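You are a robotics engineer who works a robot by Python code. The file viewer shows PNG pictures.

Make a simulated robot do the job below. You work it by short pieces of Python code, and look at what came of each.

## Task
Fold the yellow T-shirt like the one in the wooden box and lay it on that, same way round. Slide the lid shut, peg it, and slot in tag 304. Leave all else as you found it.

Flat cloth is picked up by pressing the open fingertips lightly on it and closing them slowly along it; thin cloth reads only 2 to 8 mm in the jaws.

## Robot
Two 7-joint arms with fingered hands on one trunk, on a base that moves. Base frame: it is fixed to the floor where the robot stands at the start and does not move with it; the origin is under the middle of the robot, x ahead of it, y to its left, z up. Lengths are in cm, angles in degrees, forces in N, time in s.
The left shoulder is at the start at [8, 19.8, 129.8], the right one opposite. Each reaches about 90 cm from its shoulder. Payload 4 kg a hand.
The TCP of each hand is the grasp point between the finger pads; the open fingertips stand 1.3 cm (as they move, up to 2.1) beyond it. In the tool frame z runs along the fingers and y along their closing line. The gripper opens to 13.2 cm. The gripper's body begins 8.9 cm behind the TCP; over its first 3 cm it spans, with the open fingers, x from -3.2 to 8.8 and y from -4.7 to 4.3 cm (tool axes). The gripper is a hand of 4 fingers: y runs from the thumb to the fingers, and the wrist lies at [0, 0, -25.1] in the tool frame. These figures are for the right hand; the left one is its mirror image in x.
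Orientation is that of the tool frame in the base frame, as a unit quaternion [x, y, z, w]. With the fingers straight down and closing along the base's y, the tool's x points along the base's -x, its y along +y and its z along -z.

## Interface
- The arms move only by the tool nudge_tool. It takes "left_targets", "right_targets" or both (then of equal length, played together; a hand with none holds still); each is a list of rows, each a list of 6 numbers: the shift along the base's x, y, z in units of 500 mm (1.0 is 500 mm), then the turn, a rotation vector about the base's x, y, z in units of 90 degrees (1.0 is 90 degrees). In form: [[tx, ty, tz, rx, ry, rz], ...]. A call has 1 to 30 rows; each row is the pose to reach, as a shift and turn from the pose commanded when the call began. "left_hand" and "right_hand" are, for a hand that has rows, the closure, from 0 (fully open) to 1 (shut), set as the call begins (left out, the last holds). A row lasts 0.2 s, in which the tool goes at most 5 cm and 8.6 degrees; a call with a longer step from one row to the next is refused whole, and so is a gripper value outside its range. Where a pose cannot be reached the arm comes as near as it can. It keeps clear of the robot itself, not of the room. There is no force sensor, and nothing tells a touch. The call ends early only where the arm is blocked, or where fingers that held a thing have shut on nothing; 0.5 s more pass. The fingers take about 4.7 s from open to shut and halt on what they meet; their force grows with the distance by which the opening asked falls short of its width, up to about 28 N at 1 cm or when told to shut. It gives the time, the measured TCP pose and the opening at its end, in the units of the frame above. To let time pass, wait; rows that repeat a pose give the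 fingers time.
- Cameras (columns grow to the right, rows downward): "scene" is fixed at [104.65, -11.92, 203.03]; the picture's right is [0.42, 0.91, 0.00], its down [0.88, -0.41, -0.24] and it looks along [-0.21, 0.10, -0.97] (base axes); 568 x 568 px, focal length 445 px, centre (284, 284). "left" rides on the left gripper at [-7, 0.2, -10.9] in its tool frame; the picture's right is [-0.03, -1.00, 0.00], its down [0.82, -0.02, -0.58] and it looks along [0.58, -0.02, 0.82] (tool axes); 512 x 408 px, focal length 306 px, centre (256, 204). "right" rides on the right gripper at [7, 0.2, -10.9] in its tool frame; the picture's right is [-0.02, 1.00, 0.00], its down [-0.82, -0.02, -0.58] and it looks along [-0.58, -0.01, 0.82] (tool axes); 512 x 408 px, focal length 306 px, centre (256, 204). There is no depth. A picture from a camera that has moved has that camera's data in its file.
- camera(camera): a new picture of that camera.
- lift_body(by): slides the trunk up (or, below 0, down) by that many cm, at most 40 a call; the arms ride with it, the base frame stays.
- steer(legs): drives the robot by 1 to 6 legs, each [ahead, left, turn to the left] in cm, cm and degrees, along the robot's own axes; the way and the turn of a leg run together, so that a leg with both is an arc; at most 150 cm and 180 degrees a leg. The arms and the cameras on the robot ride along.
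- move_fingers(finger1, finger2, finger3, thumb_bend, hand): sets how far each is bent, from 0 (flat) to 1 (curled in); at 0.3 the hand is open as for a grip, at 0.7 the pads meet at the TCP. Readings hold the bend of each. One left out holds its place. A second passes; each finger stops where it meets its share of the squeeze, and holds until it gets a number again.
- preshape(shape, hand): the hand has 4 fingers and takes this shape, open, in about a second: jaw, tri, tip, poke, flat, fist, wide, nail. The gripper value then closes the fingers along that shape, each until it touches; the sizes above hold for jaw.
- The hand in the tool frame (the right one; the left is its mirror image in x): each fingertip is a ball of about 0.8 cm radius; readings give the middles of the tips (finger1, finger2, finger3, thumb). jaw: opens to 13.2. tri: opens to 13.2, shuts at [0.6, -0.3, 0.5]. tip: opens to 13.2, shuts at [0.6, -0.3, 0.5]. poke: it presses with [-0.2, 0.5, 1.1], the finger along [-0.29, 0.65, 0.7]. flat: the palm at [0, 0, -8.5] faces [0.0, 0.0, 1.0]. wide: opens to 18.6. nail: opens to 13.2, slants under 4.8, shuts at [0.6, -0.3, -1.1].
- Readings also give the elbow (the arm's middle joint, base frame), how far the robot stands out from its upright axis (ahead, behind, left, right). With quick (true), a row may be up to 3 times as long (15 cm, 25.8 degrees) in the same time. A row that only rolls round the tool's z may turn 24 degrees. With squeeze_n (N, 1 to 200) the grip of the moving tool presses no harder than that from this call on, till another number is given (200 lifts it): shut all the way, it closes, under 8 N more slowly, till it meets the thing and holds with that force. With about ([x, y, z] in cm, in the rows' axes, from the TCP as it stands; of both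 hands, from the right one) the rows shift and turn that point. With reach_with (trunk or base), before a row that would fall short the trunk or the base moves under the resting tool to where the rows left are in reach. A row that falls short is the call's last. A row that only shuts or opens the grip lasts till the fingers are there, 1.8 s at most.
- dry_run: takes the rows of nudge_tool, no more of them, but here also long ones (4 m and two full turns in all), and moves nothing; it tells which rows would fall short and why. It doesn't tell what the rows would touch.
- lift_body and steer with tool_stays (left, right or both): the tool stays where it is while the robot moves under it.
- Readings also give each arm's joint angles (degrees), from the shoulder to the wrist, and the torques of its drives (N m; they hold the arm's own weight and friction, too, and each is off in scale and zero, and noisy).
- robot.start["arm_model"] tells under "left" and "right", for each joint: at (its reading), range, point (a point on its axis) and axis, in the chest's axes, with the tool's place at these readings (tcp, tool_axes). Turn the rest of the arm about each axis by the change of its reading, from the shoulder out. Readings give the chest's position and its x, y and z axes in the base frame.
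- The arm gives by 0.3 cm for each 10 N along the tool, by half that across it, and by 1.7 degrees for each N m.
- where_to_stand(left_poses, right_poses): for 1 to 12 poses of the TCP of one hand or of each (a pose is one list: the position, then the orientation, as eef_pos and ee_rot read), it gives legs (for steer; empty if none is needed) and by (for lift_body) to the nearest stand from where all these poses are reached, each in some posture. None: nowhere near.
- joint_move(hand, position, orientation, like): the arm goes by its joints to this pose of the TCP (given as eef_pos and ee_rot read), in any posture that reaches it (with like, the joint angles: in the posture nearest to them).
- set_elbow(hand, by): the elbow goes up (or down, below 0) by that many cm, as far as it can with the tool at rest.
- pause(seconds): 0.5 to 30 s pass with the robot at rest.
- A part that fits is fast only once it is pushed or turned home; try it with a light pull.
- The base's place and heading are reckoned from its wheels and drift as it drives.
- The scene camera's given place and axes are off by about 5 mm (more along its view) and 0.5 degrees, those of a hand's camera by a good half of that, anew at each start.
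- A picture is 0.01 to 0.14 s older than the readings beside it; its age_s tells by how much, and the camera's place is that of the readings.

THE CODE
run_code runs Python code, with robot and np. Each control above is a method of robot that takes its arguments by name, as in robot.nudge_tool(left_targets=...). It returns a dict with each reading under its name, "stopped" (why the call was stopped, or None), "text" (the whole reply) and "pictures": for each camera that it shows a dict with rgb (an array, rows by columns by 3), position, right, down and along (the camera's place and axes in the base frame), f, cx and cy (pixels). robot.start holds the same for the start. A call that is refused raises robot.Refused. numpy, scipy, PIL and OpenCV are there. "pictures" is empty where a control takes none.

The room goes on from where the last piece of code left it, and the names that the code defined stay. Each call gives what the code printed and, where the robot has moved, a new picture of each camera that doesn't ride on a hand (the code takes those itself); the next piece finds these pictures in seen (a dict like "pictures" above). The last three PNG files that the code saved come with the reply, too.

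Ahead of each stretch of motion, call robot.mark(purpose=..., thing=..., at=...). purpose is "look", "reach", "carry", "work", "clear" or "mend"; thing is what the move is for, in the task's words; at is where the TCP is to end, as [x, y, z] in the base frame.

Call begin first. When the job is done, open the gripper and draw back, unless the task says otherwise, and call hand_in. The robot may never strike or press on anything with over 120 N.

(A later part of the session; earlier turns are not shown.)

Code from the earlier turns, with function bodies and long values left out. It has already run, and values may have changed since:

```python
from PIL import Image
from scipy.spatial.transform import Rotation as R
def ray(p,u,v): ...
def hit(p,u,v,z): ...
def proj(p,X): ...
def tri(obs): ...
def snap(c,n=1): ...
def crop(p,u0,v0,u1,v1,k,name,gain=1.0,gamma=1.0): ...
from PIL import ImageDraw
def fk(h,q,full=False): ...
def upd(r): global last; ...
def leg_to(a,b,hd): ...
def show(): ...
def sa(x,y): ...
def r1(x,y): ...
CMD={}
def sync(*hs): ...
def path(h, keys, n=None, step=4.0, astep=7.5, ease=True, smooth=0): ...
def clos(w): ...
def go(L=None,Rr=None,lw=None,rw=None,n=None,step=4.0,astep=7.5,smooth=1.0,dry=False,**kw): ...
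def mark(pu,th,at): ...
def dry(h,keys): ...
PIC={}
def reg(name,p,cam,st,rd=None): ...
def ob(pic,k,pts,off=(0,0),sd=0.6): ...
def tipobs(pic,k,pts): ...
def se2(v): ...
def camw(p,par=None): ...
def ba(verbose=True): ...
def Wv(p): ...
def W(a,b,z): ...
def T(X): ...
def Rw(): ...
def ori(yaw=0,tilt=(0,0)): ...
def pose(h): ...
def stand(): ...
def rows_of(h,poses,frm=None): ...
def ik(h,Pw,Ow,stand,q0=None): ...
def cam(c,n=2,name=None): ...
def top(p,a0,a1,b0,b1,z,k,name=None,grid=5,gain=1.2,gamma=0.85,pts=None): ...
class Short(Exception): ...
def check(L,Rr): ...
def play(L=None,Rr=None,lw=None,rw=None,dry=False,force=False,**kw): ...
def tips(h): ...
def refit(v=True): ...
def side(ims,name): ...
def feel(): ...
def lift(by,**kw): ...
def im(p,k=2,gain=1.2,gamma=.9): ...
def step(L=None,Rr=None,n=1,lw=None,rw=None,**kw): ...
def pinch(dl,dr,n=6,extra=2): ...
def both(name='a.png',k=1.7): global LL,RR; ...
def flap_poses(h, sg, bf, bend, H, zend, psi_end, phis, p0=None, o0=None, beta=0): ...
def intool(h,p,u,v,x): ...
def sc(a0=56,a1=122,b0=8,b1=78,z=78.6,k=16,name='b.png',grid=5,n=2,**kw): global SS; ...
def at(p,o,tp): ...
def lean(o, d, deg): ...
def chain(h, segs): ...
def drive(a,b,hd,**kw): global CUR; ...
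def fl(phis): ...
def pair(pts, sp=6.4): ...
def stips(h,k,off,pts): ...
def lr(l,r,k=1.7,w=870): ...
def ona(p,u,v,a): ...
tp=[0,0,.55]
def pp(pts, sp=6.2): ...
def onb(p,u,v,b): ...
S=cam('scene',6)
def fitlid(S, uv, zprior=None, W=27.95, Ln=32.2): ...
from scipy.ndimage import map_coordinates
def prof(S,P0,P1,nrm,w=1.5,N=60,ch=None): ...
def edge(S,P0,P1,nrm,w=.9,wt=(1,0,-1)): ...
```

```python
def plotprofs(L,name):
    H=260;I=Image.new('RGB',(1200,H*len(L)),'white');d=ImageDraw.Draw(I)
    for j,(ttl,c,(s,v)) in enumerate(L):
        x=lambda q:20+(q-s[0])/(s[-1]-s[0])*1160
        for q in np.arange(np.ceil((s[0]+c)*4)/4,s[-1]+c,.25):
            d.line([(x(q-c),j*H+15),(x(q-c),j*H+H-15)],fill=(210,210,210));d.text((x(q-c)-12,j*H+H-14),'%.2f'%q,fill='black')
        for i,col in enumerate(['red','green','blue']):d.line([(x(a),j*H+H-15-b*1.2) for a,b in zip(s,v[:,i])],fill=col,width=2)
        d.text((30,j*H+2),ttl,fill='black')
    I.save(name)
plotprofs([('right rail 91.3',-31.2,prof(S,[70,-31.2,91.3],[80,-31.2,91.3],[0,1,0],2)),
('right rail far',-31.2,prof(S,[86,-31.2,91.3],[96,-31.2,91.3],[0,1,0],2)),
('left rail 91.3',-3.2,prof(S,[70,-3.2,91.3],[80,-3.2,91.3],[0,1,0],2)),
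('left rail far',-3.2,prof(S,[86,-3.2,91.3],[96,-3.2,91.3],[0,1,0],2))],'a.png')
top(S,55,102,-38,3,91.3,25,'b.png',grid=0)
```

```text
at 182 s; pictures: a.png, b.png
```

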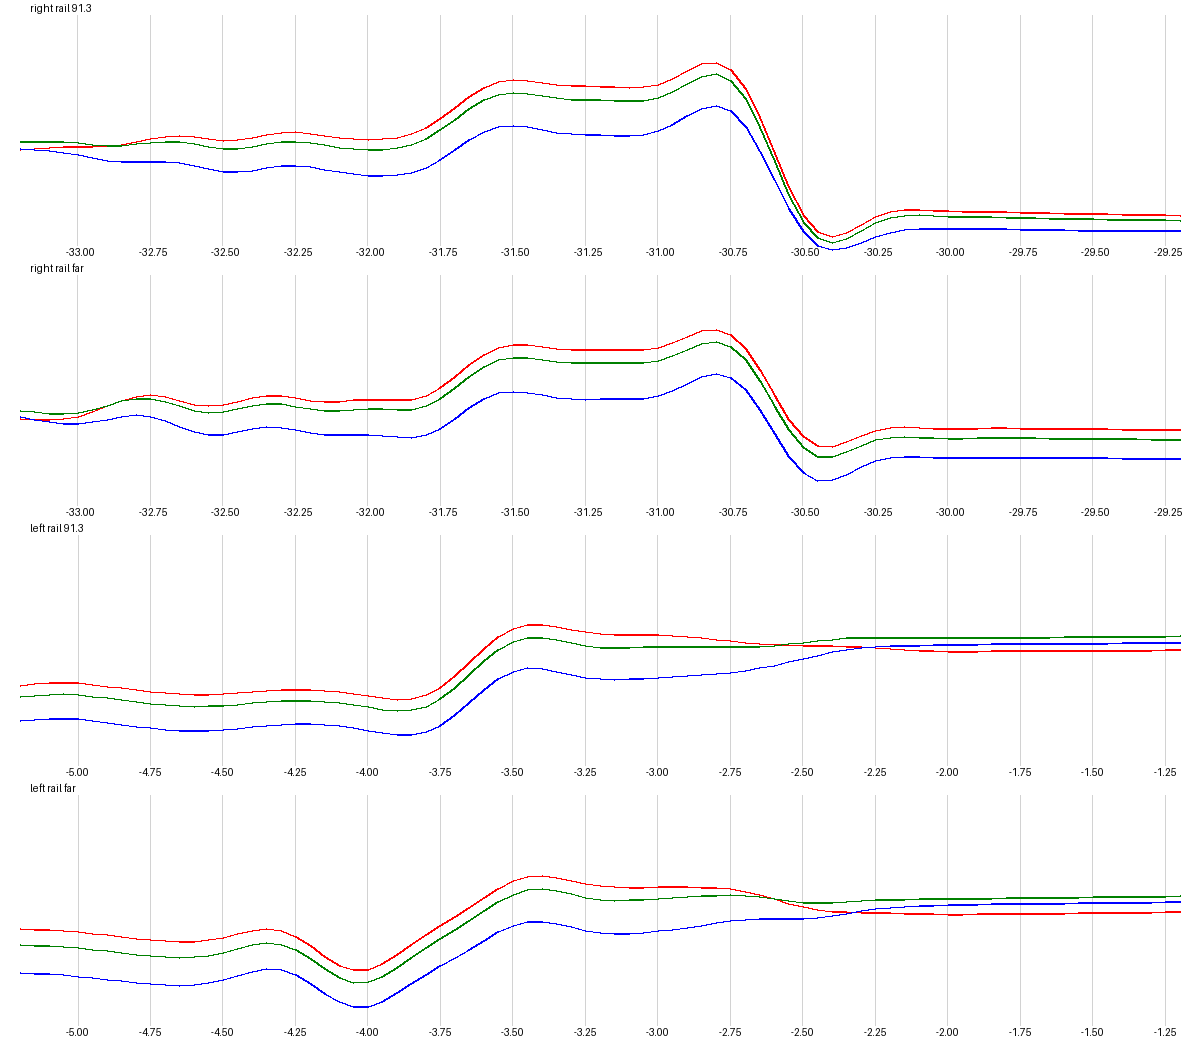

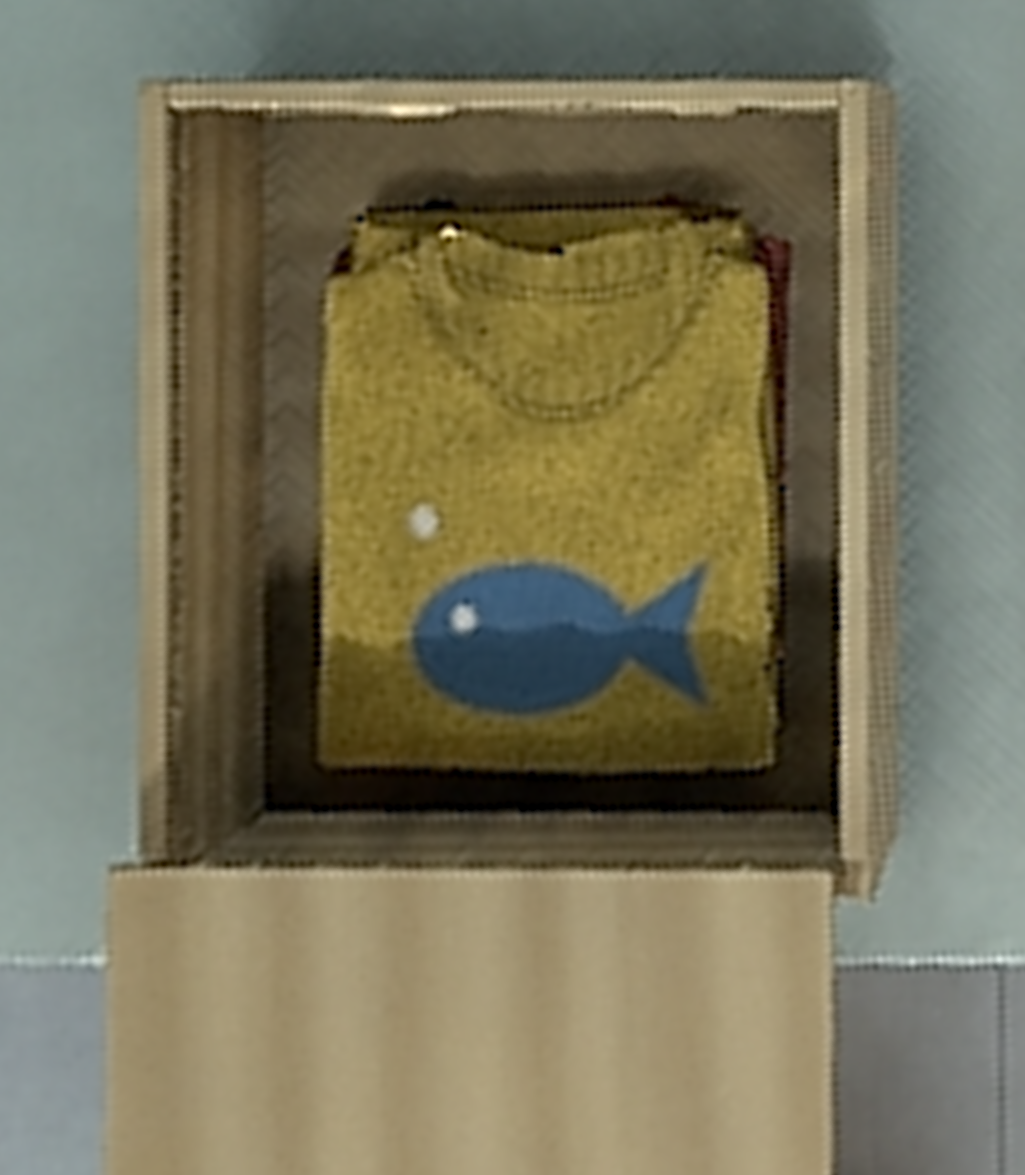

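```python
def lidm(S,an,zn,zf,bc=-17.0,segs=((4,12),(14,22),(25,31))):
    zz=lambda a:zn+(zf-zn)*(a-an)/32.2
    for s0,s1 in segs:
        a0,a1=an+s0,an+s1
        l=bc+14+edge(S,[a0,bc+14,zz(a0)],[a1,bc+14,zz(a1)],[0,1,0],w=1.2)
        r=bc-14+edge(S,[a0,bc-14,zz(a0)],[a1,bc-14,zz(a1)],[0,1,0],w=1.2)
        print('a %.1f-%.1f z %.2f: left %.2f right %.2f width %.2f centre %.2f'%(a0,a1,zz((a0+a1)/2),l,r,l-r,(l+r)/2))
    for b0,b1 in ((13,8),(-8,-13)):
        n=an+edge(S,[an,bc+b0,zn],[an,bc+b1,zn],[1,0,0],w=1.2)
        f=an+32.2+edge(S,[an+32.2,bc+b0,zf],[an+32.2,bc+b1,zf],[1,0,0],w=1.2,wt=(1,1,1))
        print('b',b0,'near %.2f far %.2f len %.2f'%(n,f,f-n))
lidm(S,36.2,96.3,95.3,-16.6)
# the lid on its battens, known height
S0=camw(PIC['S13']);lidm(S0,103.45,80.03,80.03,-17.15,((3,10),(12,20),(22,30)))
```

```text
a 40.2-48.2 z 96.05: left -2.78 right -30.75 width 27.97 centre -16.77
a 50.2-58.2 z 95.74: left -2.79 right -30.79 width 28.00 centre -16.79
a 61.2-67.2 z 95.43: left -2.80 right -30.78 width 27.98 centre -16.79
b 13 near 36.25 far 68.27 len 32.02
b -8 near 35.96 far 68.19 len 32.23
a 106.5-113.5 z 80.03: left -3.20 right -31.14 width 27.94 centre -17.17
a 115.5-123.5 z 80.03: left -3.21 right -31.14 width 27.93 centre -17.17
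a 125.5-133.4 z 80.03: left -3.22 right -31.12 width 27.90 centre -17.17
b 13 near 103.51 far 135.49 len 31.98
b -8 near 103.54 far 135.52 len 31.98
at 182 s; pictures: none, as the robot has not moved
```

```python
p,o=CMD['right'];q=p+[-1.3,-.29,-3.8]
mark('carry','lid',q)
go(Rr=[(p+[-1.1,-.25,-2],o),(q,o)],n=4)
S=cam('scene',6);feel()
lidm(S,35.0,92.7,91.8,-17.1)
top(S,55,80,-38,3,91.3,25,'a.png',grid=0)
```

```text
left cmd [41.89 21.54 95.84] is [41.71 21.55 95.92] tipz [94.3  94.23 96.71 96.67] w 4.5 tq [-0.71, 4.52, 10.6, 5.36, 0.16, 0.45, 0.02] ft [ 2.92  0.44  2.91  0.51 -2.99  0.51 -3.03  0.58]
right cmd [ 37.57 -17.11  94.13] is [ 37.39 -17.09  94.2 ] tipz [93.49 93.54 94.03 94.  ] w 1.32 tq [0.23, 3.29, 6.13, 6.74, -0.14, 0.2, -0.24] ft [ 1.2   0.44  1.13  0.41 -1.34  0.49 -1.4   0.53]
a 39.0-47.0 z 92.48: left -3.12 right -31.08 width 27.97 centre -17.10
a 49.0-57.0 z 92.20: left -3.19 right -31.17 width 27.98 centre -17.18
a 60.0-66.0 z 91.92: left -3.25 right -31.21 width 27.96 centre -17.23
b 13 near 34.81 far 66.86 len 32.05
b -8 near 34.57 far 66.68 len 32.11
at 183 s; pictures: scene, a.png
```

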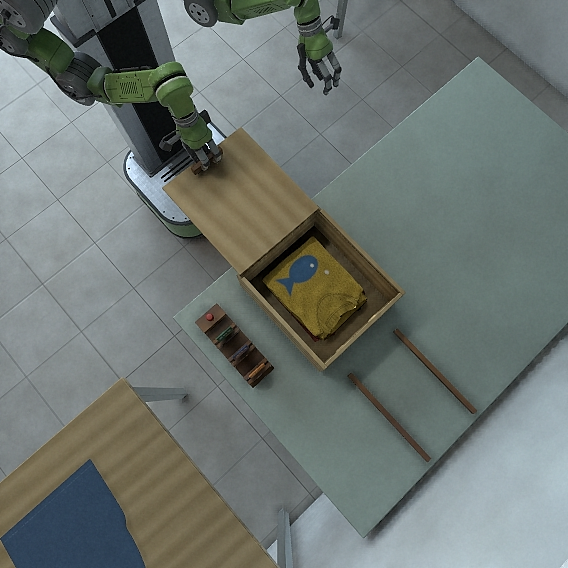

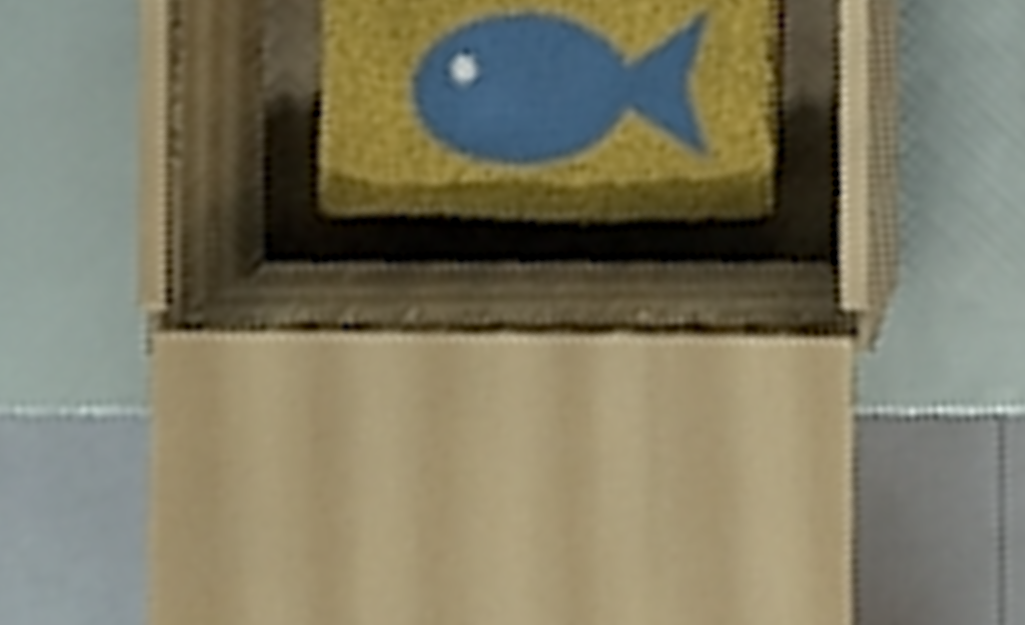

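```python
def oerr(h='right'):
    p,o=pose(h);return np.round(p-CMD[h][0],2),np.round(np.degrees((o*CMD[h][1].inv()).as_rotvec()),2)
print(oerr())
Rr_=cam('right',3);R20=camw(PIC['R20'])
print(np.degrees((R.from_matrix(np.stack([Rr_['right'],Rr_['down'],Rr_['along']],1))*R.from_matrix(np.stack([R20['right'],R20['down'],R20['along']],1)).inv()).as_rotvec()))
side([im(R20,1.6),im(Rr_,1.6)],'a.png')
```

```text
(array([-0.18,  0.02,  0.07]), array([0., 0., 0.]))
[ 0.03 -0.11 -0.  ]
at 183 s; pictures: a.png
```

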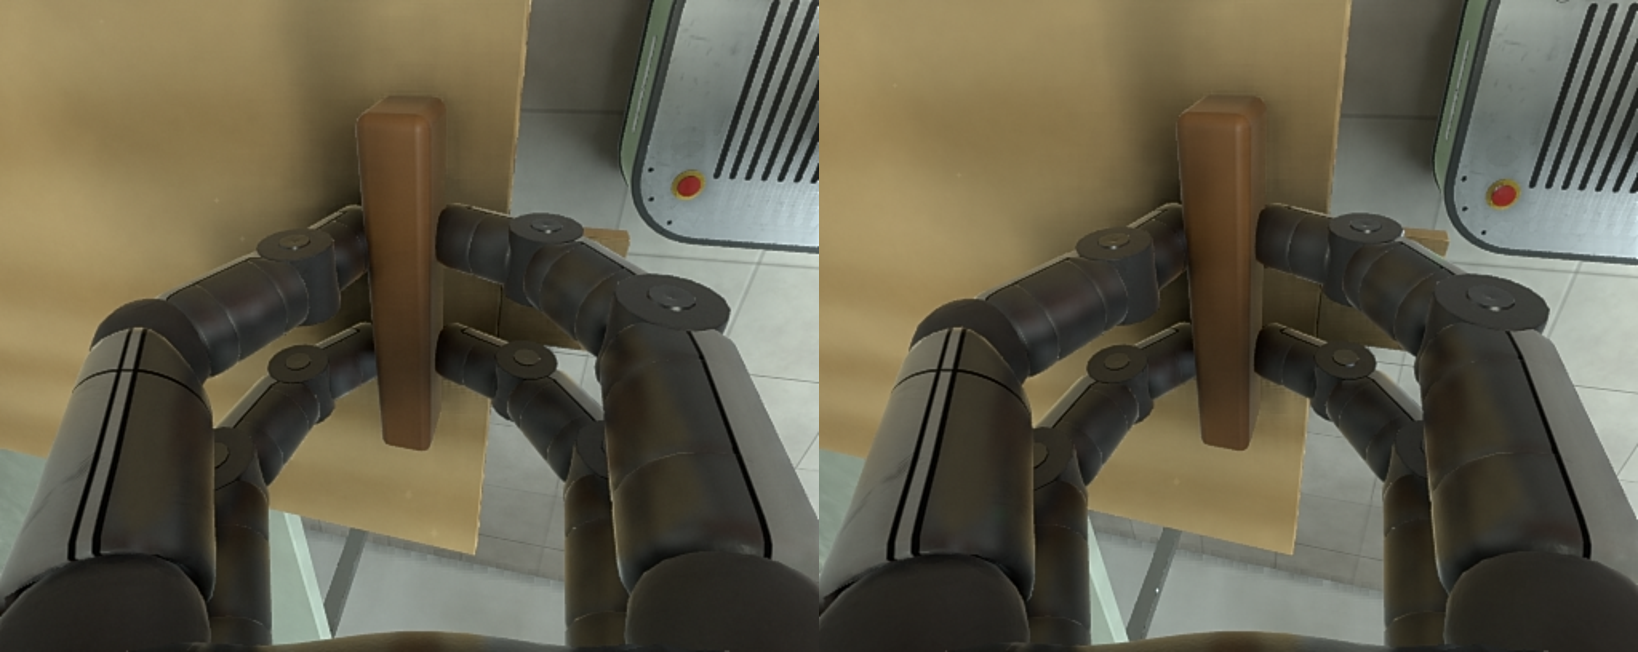

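```python
p,o=CMD['right'];o2=R.from_euler('z',.27,degrees=True)*o
q=p+[.45,0.01,-2.3]
mark('carry','lid',q)
play(None,[(p+[.3,.01,-.15],o2),(p+[.45,.01,-.5],o2),(p+[.45,.01,-1.1],o2),(p+[.45,.01,-1.7],o2),(q,o2)])
S=cam('scene',8);feel()
lidm(S,35.2,90.5,90.4,-17.1)
top(S,55,80,-38,3,90.4,25,'a.png',grid=0)
Rb=cam('right',3)
side([im(Rr_,1.6),im(Rb,1.6)],'b.png')
```

```text
left cmd [41.89 21.54 95.84] is [41.71 21.55 95.93] tipz [94.31 94.24 96.72 96.68] w 4.5 tq [-0.68, 4.95, 10.72, 5.72, 0.15, 0.45, -0.02] ft [ 2.92  0.44  2.91  0.51 -2.99  0.51 -3.03  0.58]
right cmd [ 38.02 -17.1   91.83] is [ 37.83 -17.09  91.92] tipz [91.21 91.26 91.76 91.78] w 1.38 tq [-0.14, 3.16, 5.26, 6.79, -0.11, 0.51, -0.35] ft [ 1.2   0.44  1.13  0.41 -1.34  0.49 -1.27  0.45]
a 39.2-47.2 z 90.48: left -3.20 right -31.11 width 27.91 centre -17.15
a 49.2-57.2 z 90.44: left -3.26 right -31.18 width 27.92 centre -17.22
a 60.2-66.2 z 90.41: left -3.34 right -31.24 width 27.90 centre -17.29
b 13 near 35.40 far 67.37 len 31.97
b -8 near 34.97 far 67.12 len 32.15
at 185 s; pictures: scene, a.png, b.png
```

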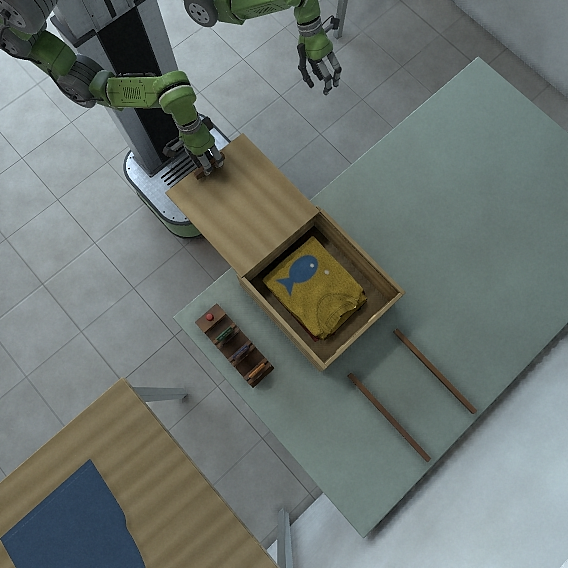

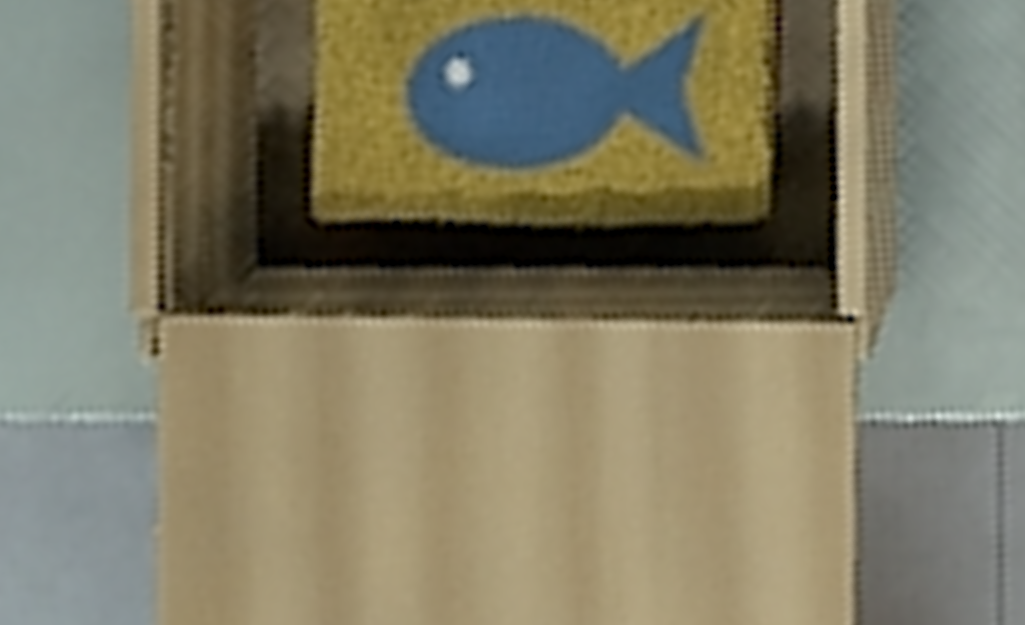

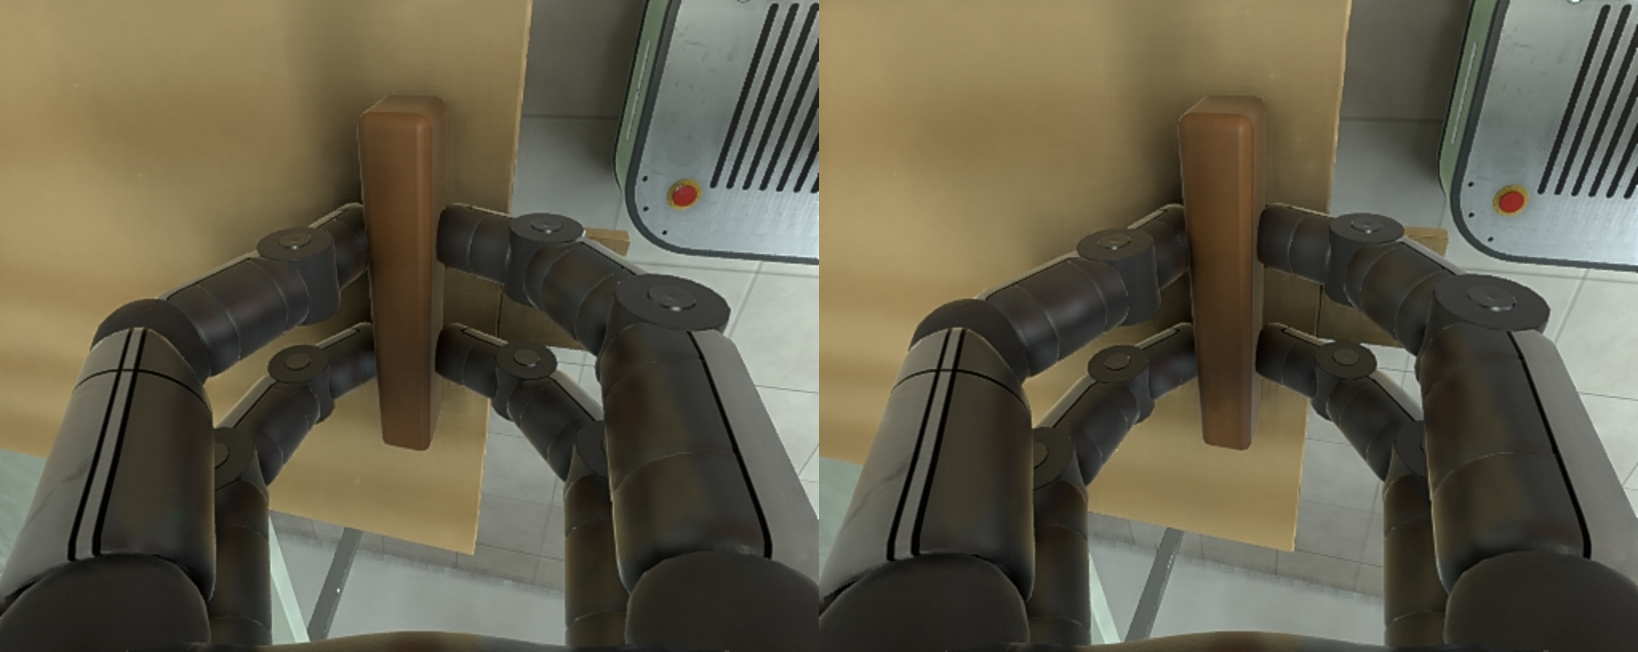

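```python
crop(S,228,258,264,294,25,'a.png',1.2,0.85)
crop(S,300,192,336,228,25,'b.png',1.2,0.85)
Lb=cam('left',3);im(Lb,2.5).save('c.png')
def marks(name,p,off,k,pts):
    I=Image.open(name);d=ImageDraw.Draw(I)
    for X,c in pts:
        x,y=(proj(p,X)-off)*k;d.ellipse([x-3,y-3,x+3,y+3],fill=c)
    I.save(name)
marks('a.png',S,[228,258],25,[([65.7,-31.69,90.55],'red'),([65.7,-31.24,90.55],'red'),([68,-31.69,91.3],'blue'),([68,-30.6,91.3],'blue'),([68,-30.6,90.55],'cyan'),([67.2,-31.24,90.4],'lime'),([67.2,-31.24,91.35],'magenta')])
marks('b.png',S,[300,192],25,[([65.7,-2.55,90.55],'red'),([65.7,-3.0,90.55],'red'),([68,-2.55,91.3],'blue'),([68,-3.65,91.3],'blue'),([68,-3.65,90.55],'cyan'),([67.37,-3.34,90.4],'lime')])
```

```text
at 185 s; pictures: c.png, a.png, b.png
```

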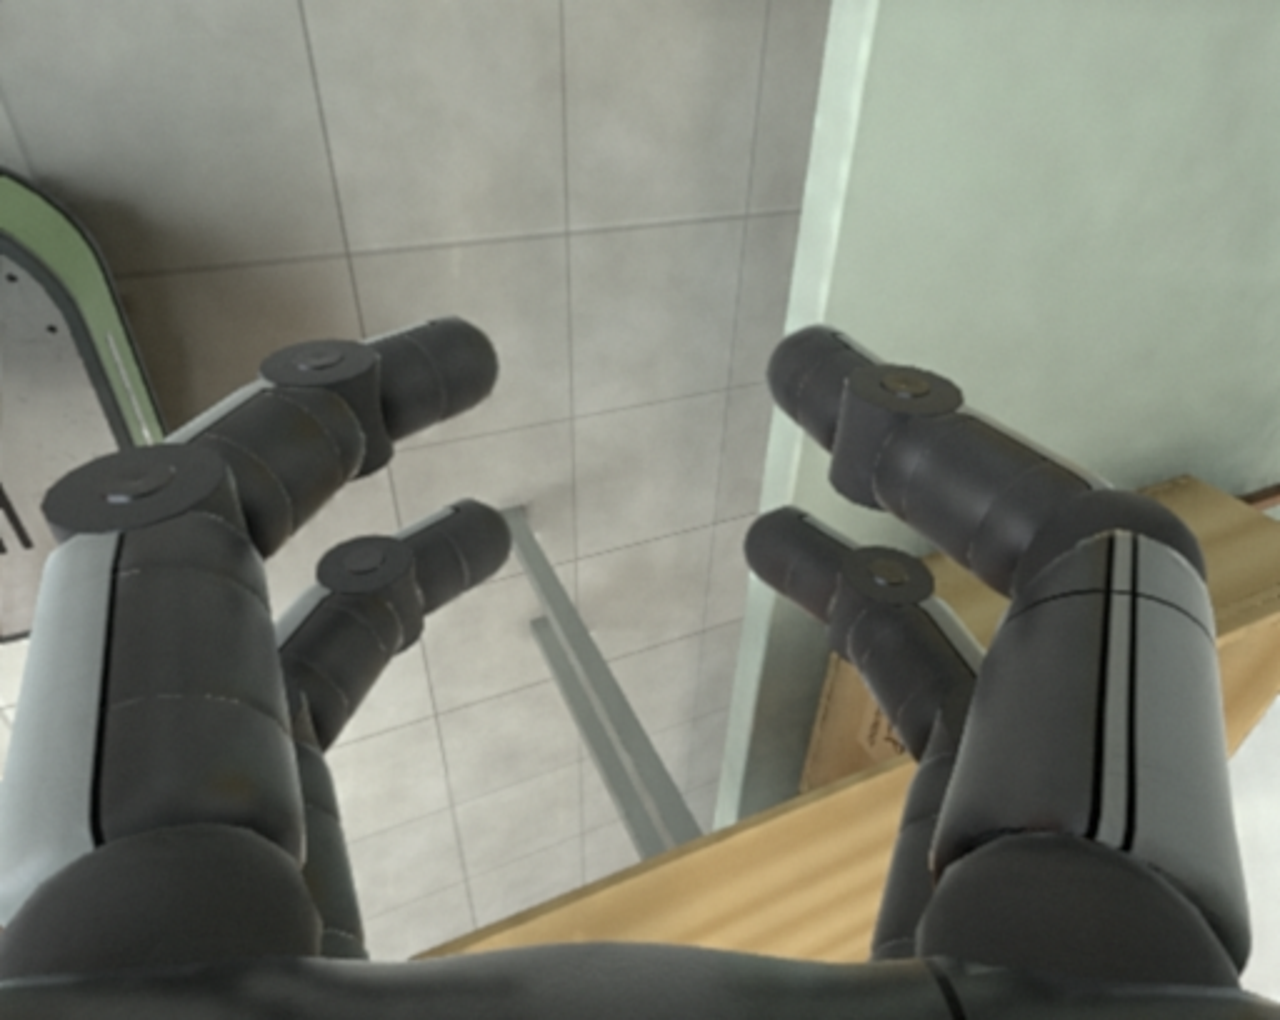

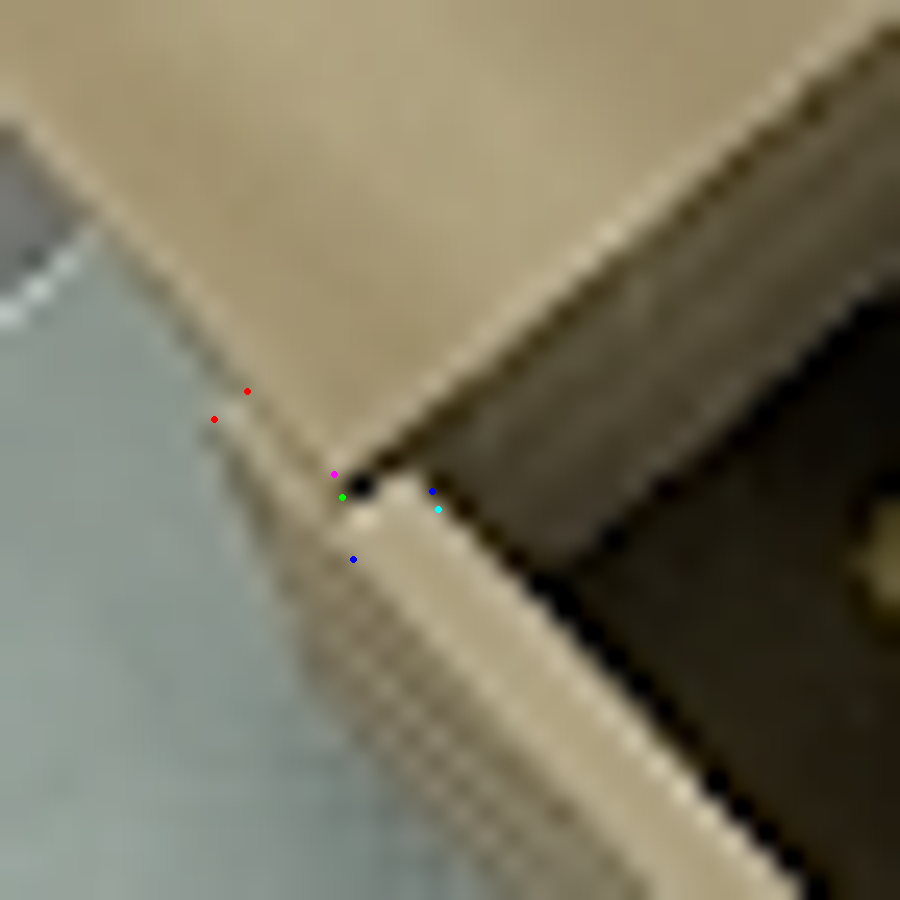

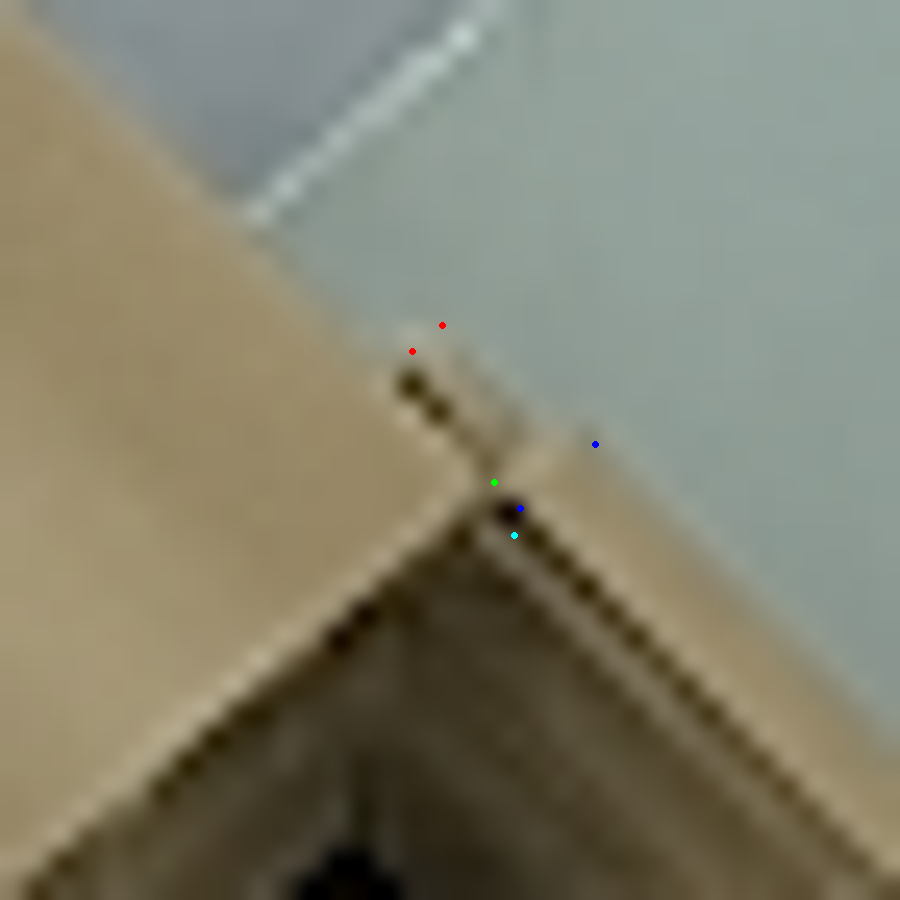

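```python
p,o=CMD['right'];o2=R.from_euler('z',.7,degrees=True)*o
mark('carry','lid',p)
play(None,[(p+[0,.02,0],R.from_euler('z',.35,degrees=True)*o),(p+[0,.03,0],o2)])
Sb=S;S=cam('scene',8);feel()
lidm(S,35.2,90.35,90.35,-17.1)
side([top(Sb,61,72,-35,1,90.35,22,grid=0),top(S,61,72,-35,1,90.35,22,grid=0)],'a.png')
Rc=cam('right',3)
side([im(Rb,1.6),im(Rc,1.6)],'b.png')
```

```text
left cmd [41.89 21.54 95.84] is [41.7  21.55 95.93] tipz [94.31 94.24 96.72 96.68] w 4.5 tq [-0.74, 4.53, 10.55, 5.78, 0.16, 0.46, -0.03] ft [ 2.92  0.44  2.91  0.51 -2.99  0.51 -3.03  0.58]
right cmd [ 38.02 -17.07  91.83] is [ 37.76 -17.07  91.91] tipz [91.21 91.25 91.73 91.76] w 1.38 tq [-0.36, 4.04, 6.04, 6.42, 0.01, 0.22, -0.35] ft [ 1.2   0.44  1.13  0.41 -1.34  0.49 -1.27  0.45]
a 39.2-47.2 z 90.35: left -3.14 right -31.05 width 27.91 centre -17.09
a 49.2-57.2 z 90.35: left -3.16 right -31.07 width 27.91 centre -17.11
a 60.2-66.2 z 90.35: left -3.15 right -31.02 width 27.87 centre -17.09
b 13 near 35.14 far 67.24 len 32.11
b -8 near 34.89 far 67.19 len 32.29
at 186 s; pictures: scene, a.png, b.png
```

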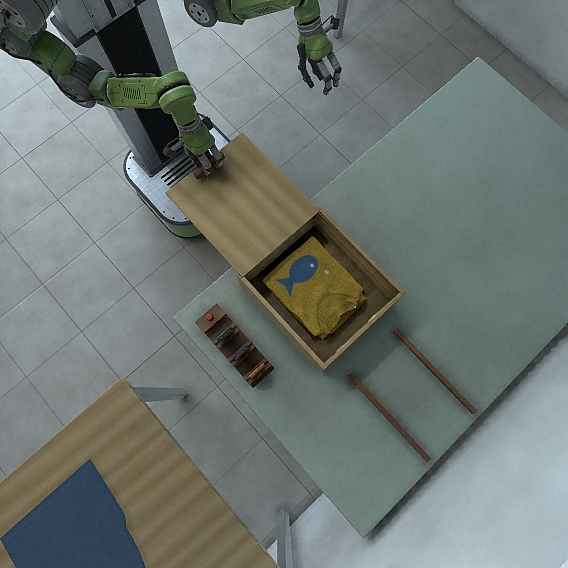

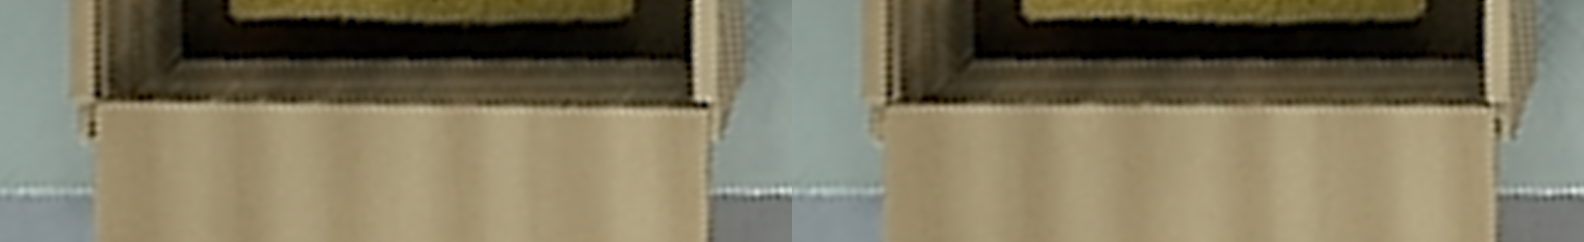

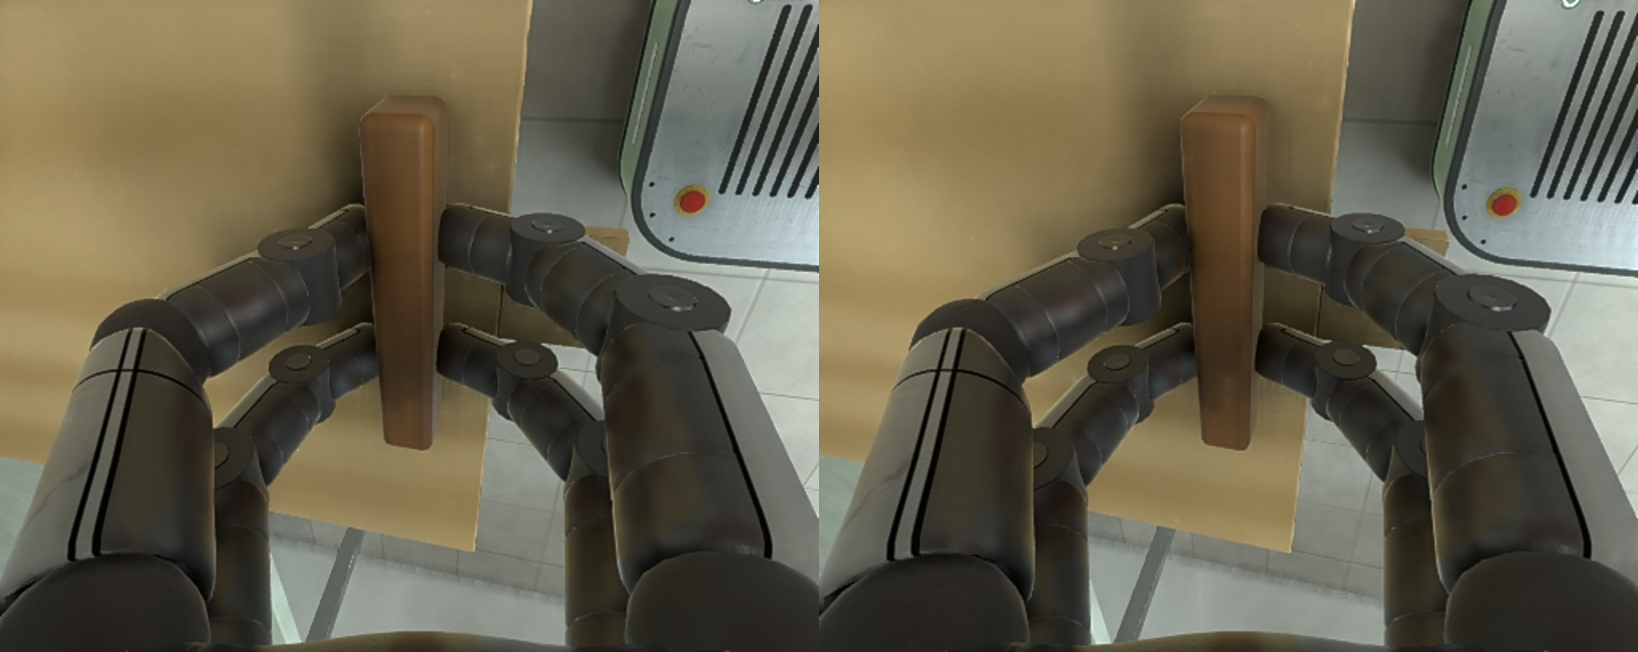

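```python
p,o=CMD['right'];o2=R.from_euler('z',-.45,degrees=True)*o
q=p+[2.2,-.02,0]
mark('work','lid',q)
play(None,[(p+(q-p)*t,R.from_euler('z',-.45*t,degrees=True)*o) for t in (.2,.45,.7,1)])
Sb=S;S=cam('scene',6);feel()
lidm(S,37.4,90.35,90.35,-17.1,((4,12),(14,20),(22,27)))
def boxm(S):
    print('box right rail',-30.6+edge(S,[88,-30.6,91.3],[96,-30.6,91.3],[0,1,0],.5,(1,1,1)),'back',98.65+edge(S,[98.65,-25,91.3],[98.65,-10,91.3],[1,0,0],1.2))
boxm(Sb);boxm(S)
top(S,60,80,-38,3,90.35,25,'a.png',grid=0)
```

```text
right off by [-0.32 -0.01  0.06] 0.4
left cmd [41.89 21.54 95.84] is [41.68 21.55 95.94] tipz [94.32 94.25 96.73 96.69] w 4.5 tq [-0.89, 4.7, 10.89, 5.36, 0.22, 0.41, 0.0] ft [ 2.92  0.44  2.91  0.51 -2.99  0.51 -3.03  0.58]
right cmd [ 40.22 -17.09  91.83] is [ 39.91 -17.1   91.89] tipz [91.28 91.23 91.71 91.78] w 1.4 tq [0.37, 5.84, 6.65, 7.31, -0.21, 0.65, -0.49] ft [ 1.31  0.32  1.13  0.41 -1.34  0.49 -1.2   0.39]
a 41.4-49.4 z 90.35: left -3.31 right -31.25 width 27.94 centre -17.28
a 51.4-57.4 z 90.35: left -3.55 right -31.51 width 27.96 centre -17.53
a 59.4-64.4 z 90.35: left -3.74 right -31.68 width 27.95 centre -17.71
b 13 near 37.50 far 69.66 len 32.15
b -8 near 36.79 far 69.05 len 32.26
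box right rail -30.615000000000002 back 98.79
box right rail -30.499000000000002 back 99.691
at 187 s; pictures: scene, a.png
```

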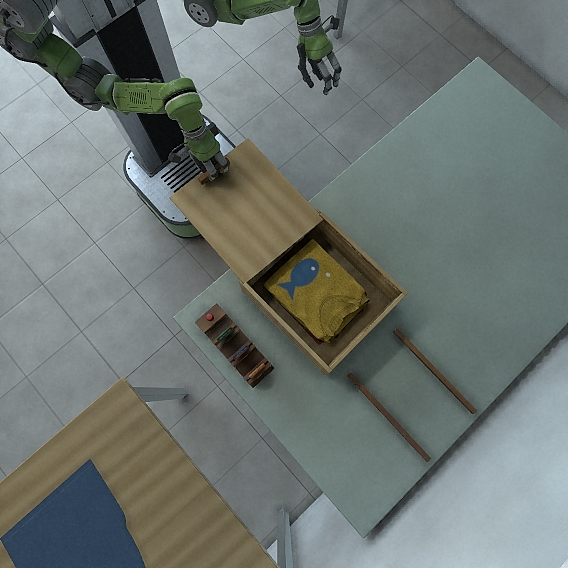

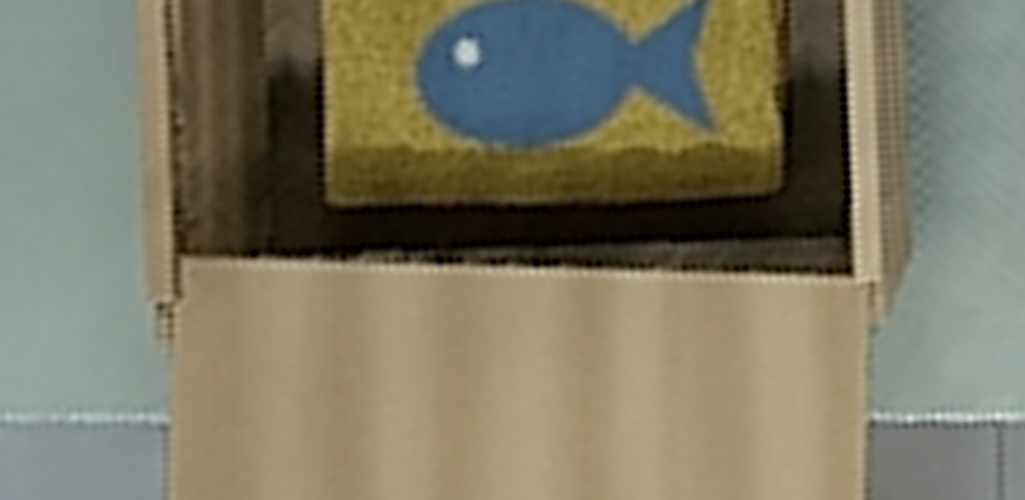

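```python
BOX=np.array([82.2,-17.12,0.])  # centre a,b, yaw
def bx(X,B=None):
    B=BOX if B is None else B
    X=np.array(X,float);return R.from_euler('z',B[2],degrees=True).apply(X-[82.2,-17.12,0])+[B[0],B[1],0]
def bd(d,B=None):
    B=BOX if B is None else B
    return R.from_euler('z',B[2],degrees=True).apply(np.array(d,float))
def boxfit(S,a0=72,it=3):
    global BOX
    for k in range(it):
        w=1.0 if k==0 else .5
        A=[];y=[]
        segs=[(a0,(a0+96)/2),((a0+96)/2,96)]
        for s0,s1 in segs:
            e=edge(S,bx([s0,-30.6,91.3]),bx([s1,-30.6,91.3]),bd([0,1,0]),w,(1,1,1));A.append([0,1,np.radians((s0+s1)/2-82.2)]);y.append(e)
            if k>0:
                e=edge(S,bx([s0,-3.66,91.3]),bx([s1,-3.66,91.3]),bd([0,1,0]),.3,(1,1,1));A.append([0,1,np.radians((s0+s1)/2-82.2)]);y.append(e)
        for s0,s1 in ((-29,-20),(-14,-5)):
            e=edge(S,bx([98.79,s0,91.3]),bx([98.79,s1,91.3]),bd([1,0,0]),w+.3);A.append([1,0,-np.radians((s0+s1)/2+17.12)]);y.append(e)
        x=np.linalg.lstsq(np.array(A),np.array(y),rcond=None)[0]
        BOX=BOX+np.r_[bd([x[0],x[1],0])[:2],x[2]]
    print('BOX',BOX,'res',np.round(np.array(y)-np.array(A)@x,2),'mouth',bx([67,-17.12,0])[:2])
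boxfit(Sb);BOX=np.array([83.1,-17.3,2.]);boxfit(S)
top(S,58,104,-38,3,90.35,25,'a.png',grid=0,pts=[bx([68,-31.69,0]),bx([68,-2.55,0]),bx([98.7,-2.55,0]),bx([98.7,-31.69,0])])
Rd=cam('right',3)
side([im(Rc,1.6),im(Rd,1.6)],'b.png')
```

```text
BOX [ 82.2  -17.15  -0.1 ] res [ 0.01  0.03  0.03 -0.06  0.03 -0.03] mouth [ 67.   -17.12]
BOX [ 83.15 -17.3    1.92] res [-0.01  0.02 -0.02  0.01  0.01 -0.01] mouth [ 67.96 -17.81]
at 187 s; pictures: a.png, b.png
```

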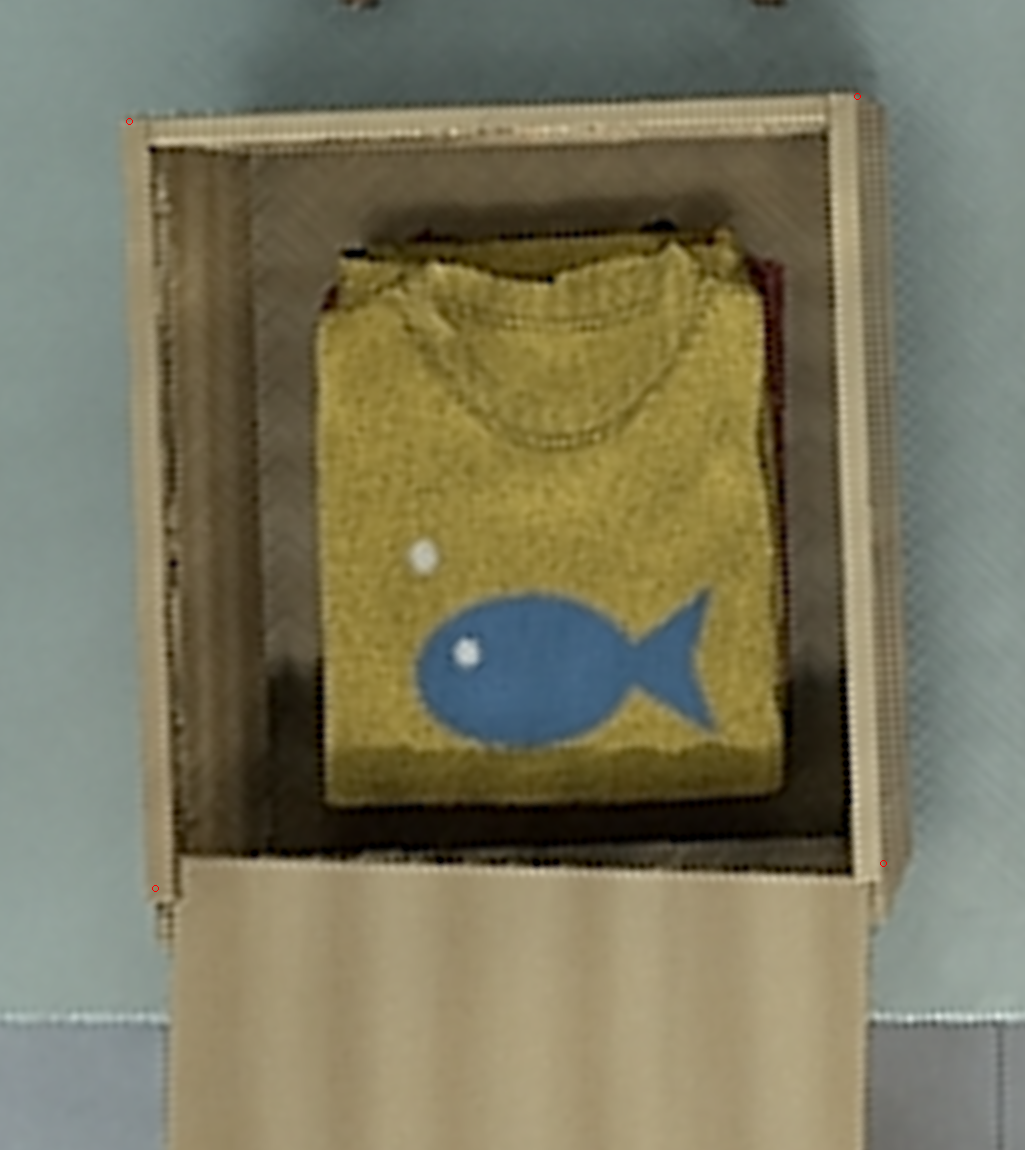

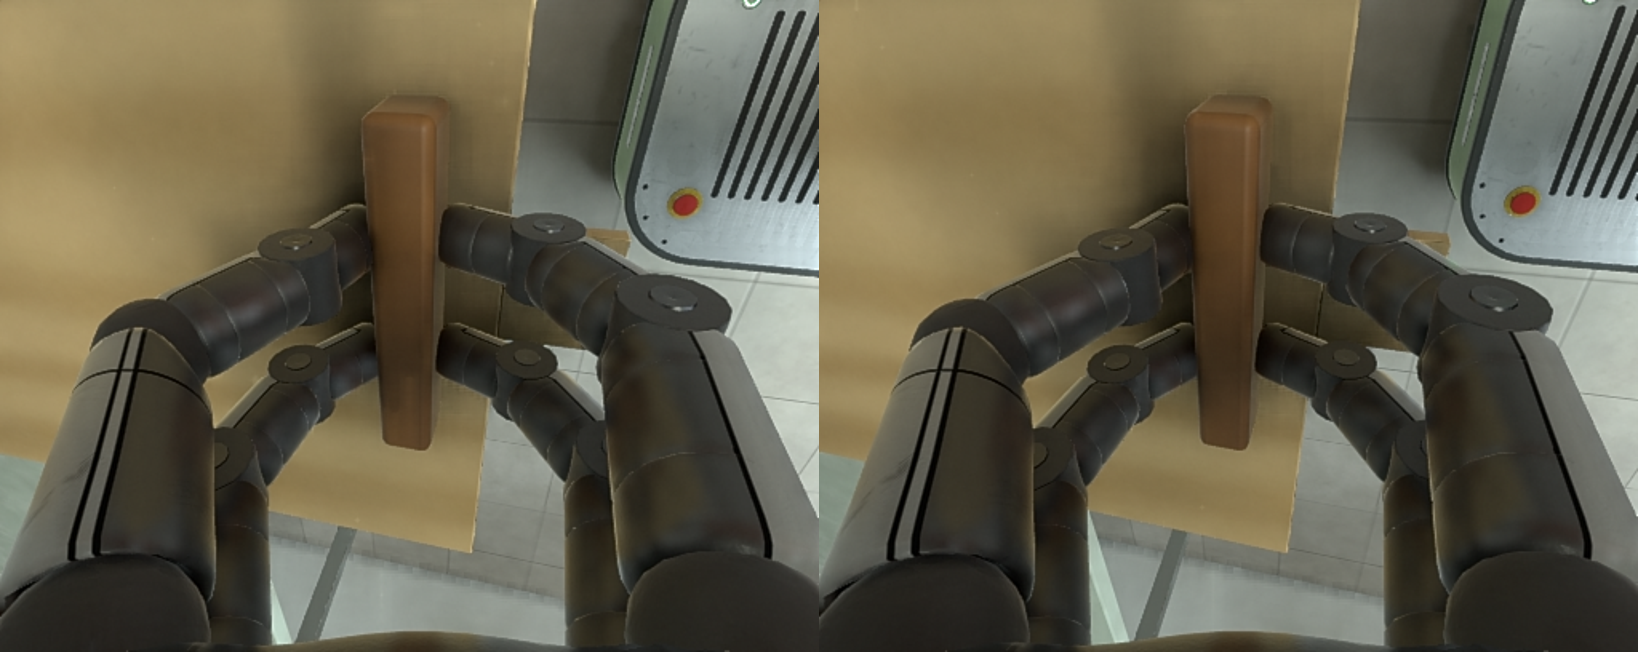

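```python
p,o=CMD['right']
pin=p+o.apply(tp)
o2=R.from_euler('z',.6,degrees=True)*R.from_euler('x',1.4,degrees=True)*o
q=at(pin+[-.85,-1.0,-.05],o2,tp)[0]
mark('mend','lid',q)
go(Rr=[(p+[-.7,-.3,0],R.from_euler('x',.3,degrees=True)*o),(q,o2)],n=4)
def lidfit(S,fa,fb,yaw,z=90.35,s1=27):
    # edges of the lid, in the plane z; gives the far-edge centre, yaw, width, roll from the skew of the end edges
    Rz=R.from_euler('z',yaw,degrees=True);P=lambda s,t:Rz.apply([s-32,t,0])+[fa,fb,z];D=lambda d:Rz.apply(d)
    c=[];ss=[]
    for s0,s1_ in ((3,3+(s1-3)/3),(3+(s1-3)/3,3+2*(s1-3)/3),(3+2*(s1-3)/3,s1)):
        l=14+edge(S,P(s0,14),P(s1_,14),D([0,1,0]),1.0);r=-14+edge(S,P(s0,-14),P(s1_,-14),D([0,1,0]),1.0)
        c.append((l+r)/2);ss.append((s0+s1_)/2);print('  s %.0f width %.2f'%(ss[-1],l-r),end='')
    k,c0=np.polyfit(ss,c,1)
    n=[edge(S,P(0,t0),P(0,t1),D([1,0,0]),1.0) for t0,t1 in ((13,8),(-8,-13))]
    f=[edge(S,P(32,t0),P(32,t1),D([1,0,0]),1.0,(1,1,1)) for t0,t1 in ((12.5,6),(-6,-12.5))]
    C=S['position'];sn=(C[0]-P(0,0)[0])/(C[2]-z);sf=(C[0]-fa)/(C[2]-z)
    print('\n yaw %.2f far centre'%(yaw+np.degrees(k)),P(32+np.mean(f),c0+32*k)[:2],'near centre',P(np.mean(n),c0)[:2],'right higher by deg: near %.2f far %.2f'%(np.degrees((n[0]-n[1]+21*k)/sn/21),np.degrees((f[0]-f[1]+18.5*k)/sf/18.5)))
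lidfit(S,69.4,-17.9,-1.35)
Sb=S;S=cam('scene',8);feel();boxfit(S)
lidfit(S,68.6,-17.8,.6)
top(S,60,80,-38,3,90.35,25,'a.png',grid=0)
```

```text
s 7 width 27.93  s 15 width 27.96  s 23 width 27.94
 yaw -1.47 far centre [ 69.33 -17.9 ] near centre [ 37.15 -17.08] right higher by deg: near 0.96 far 0.96
left cmd [41.89 21.54 95.84] is [41.71 21.56 95.92] tipz [94.3  94.23 96.71 96.67] w 4.5 tq [-0.24, 4.25, 10.95, 5.89, 0.26, 0.42, -0.04] ft [ 2.92  0.44  2.91  0.51 -2.99  0.51 -3.03  0.58]
right cmd [ 39.37 -18.1   91.78] is [ 39.1  -18.11  91.83] tipz [91.12 91.21 91.7  91.69] w 1.4 tq [0.32, 4.04, 5.88, 6.88, -0.03, 0.43, -0.29] ft [ 1.16  0.42  1.13  0.41 -1.28  0.47 -1.31  0.42]
BOX [ 83.15 -17.3    1.93] res [-0.01  0.01 -0.02  0.01  0.01 -0.01] mouth [ 67.96 -17.81]
  s 7 width 28.01  s 15 width 28.02  s 23 width 27.99
 yaw 0.30 far centre [ 68.57 -17.93] near centre [ 36.39 -18.1 ] right higher by deg: near -0.17 far -0.62
at 188 s; pictures: scene, a.png
```

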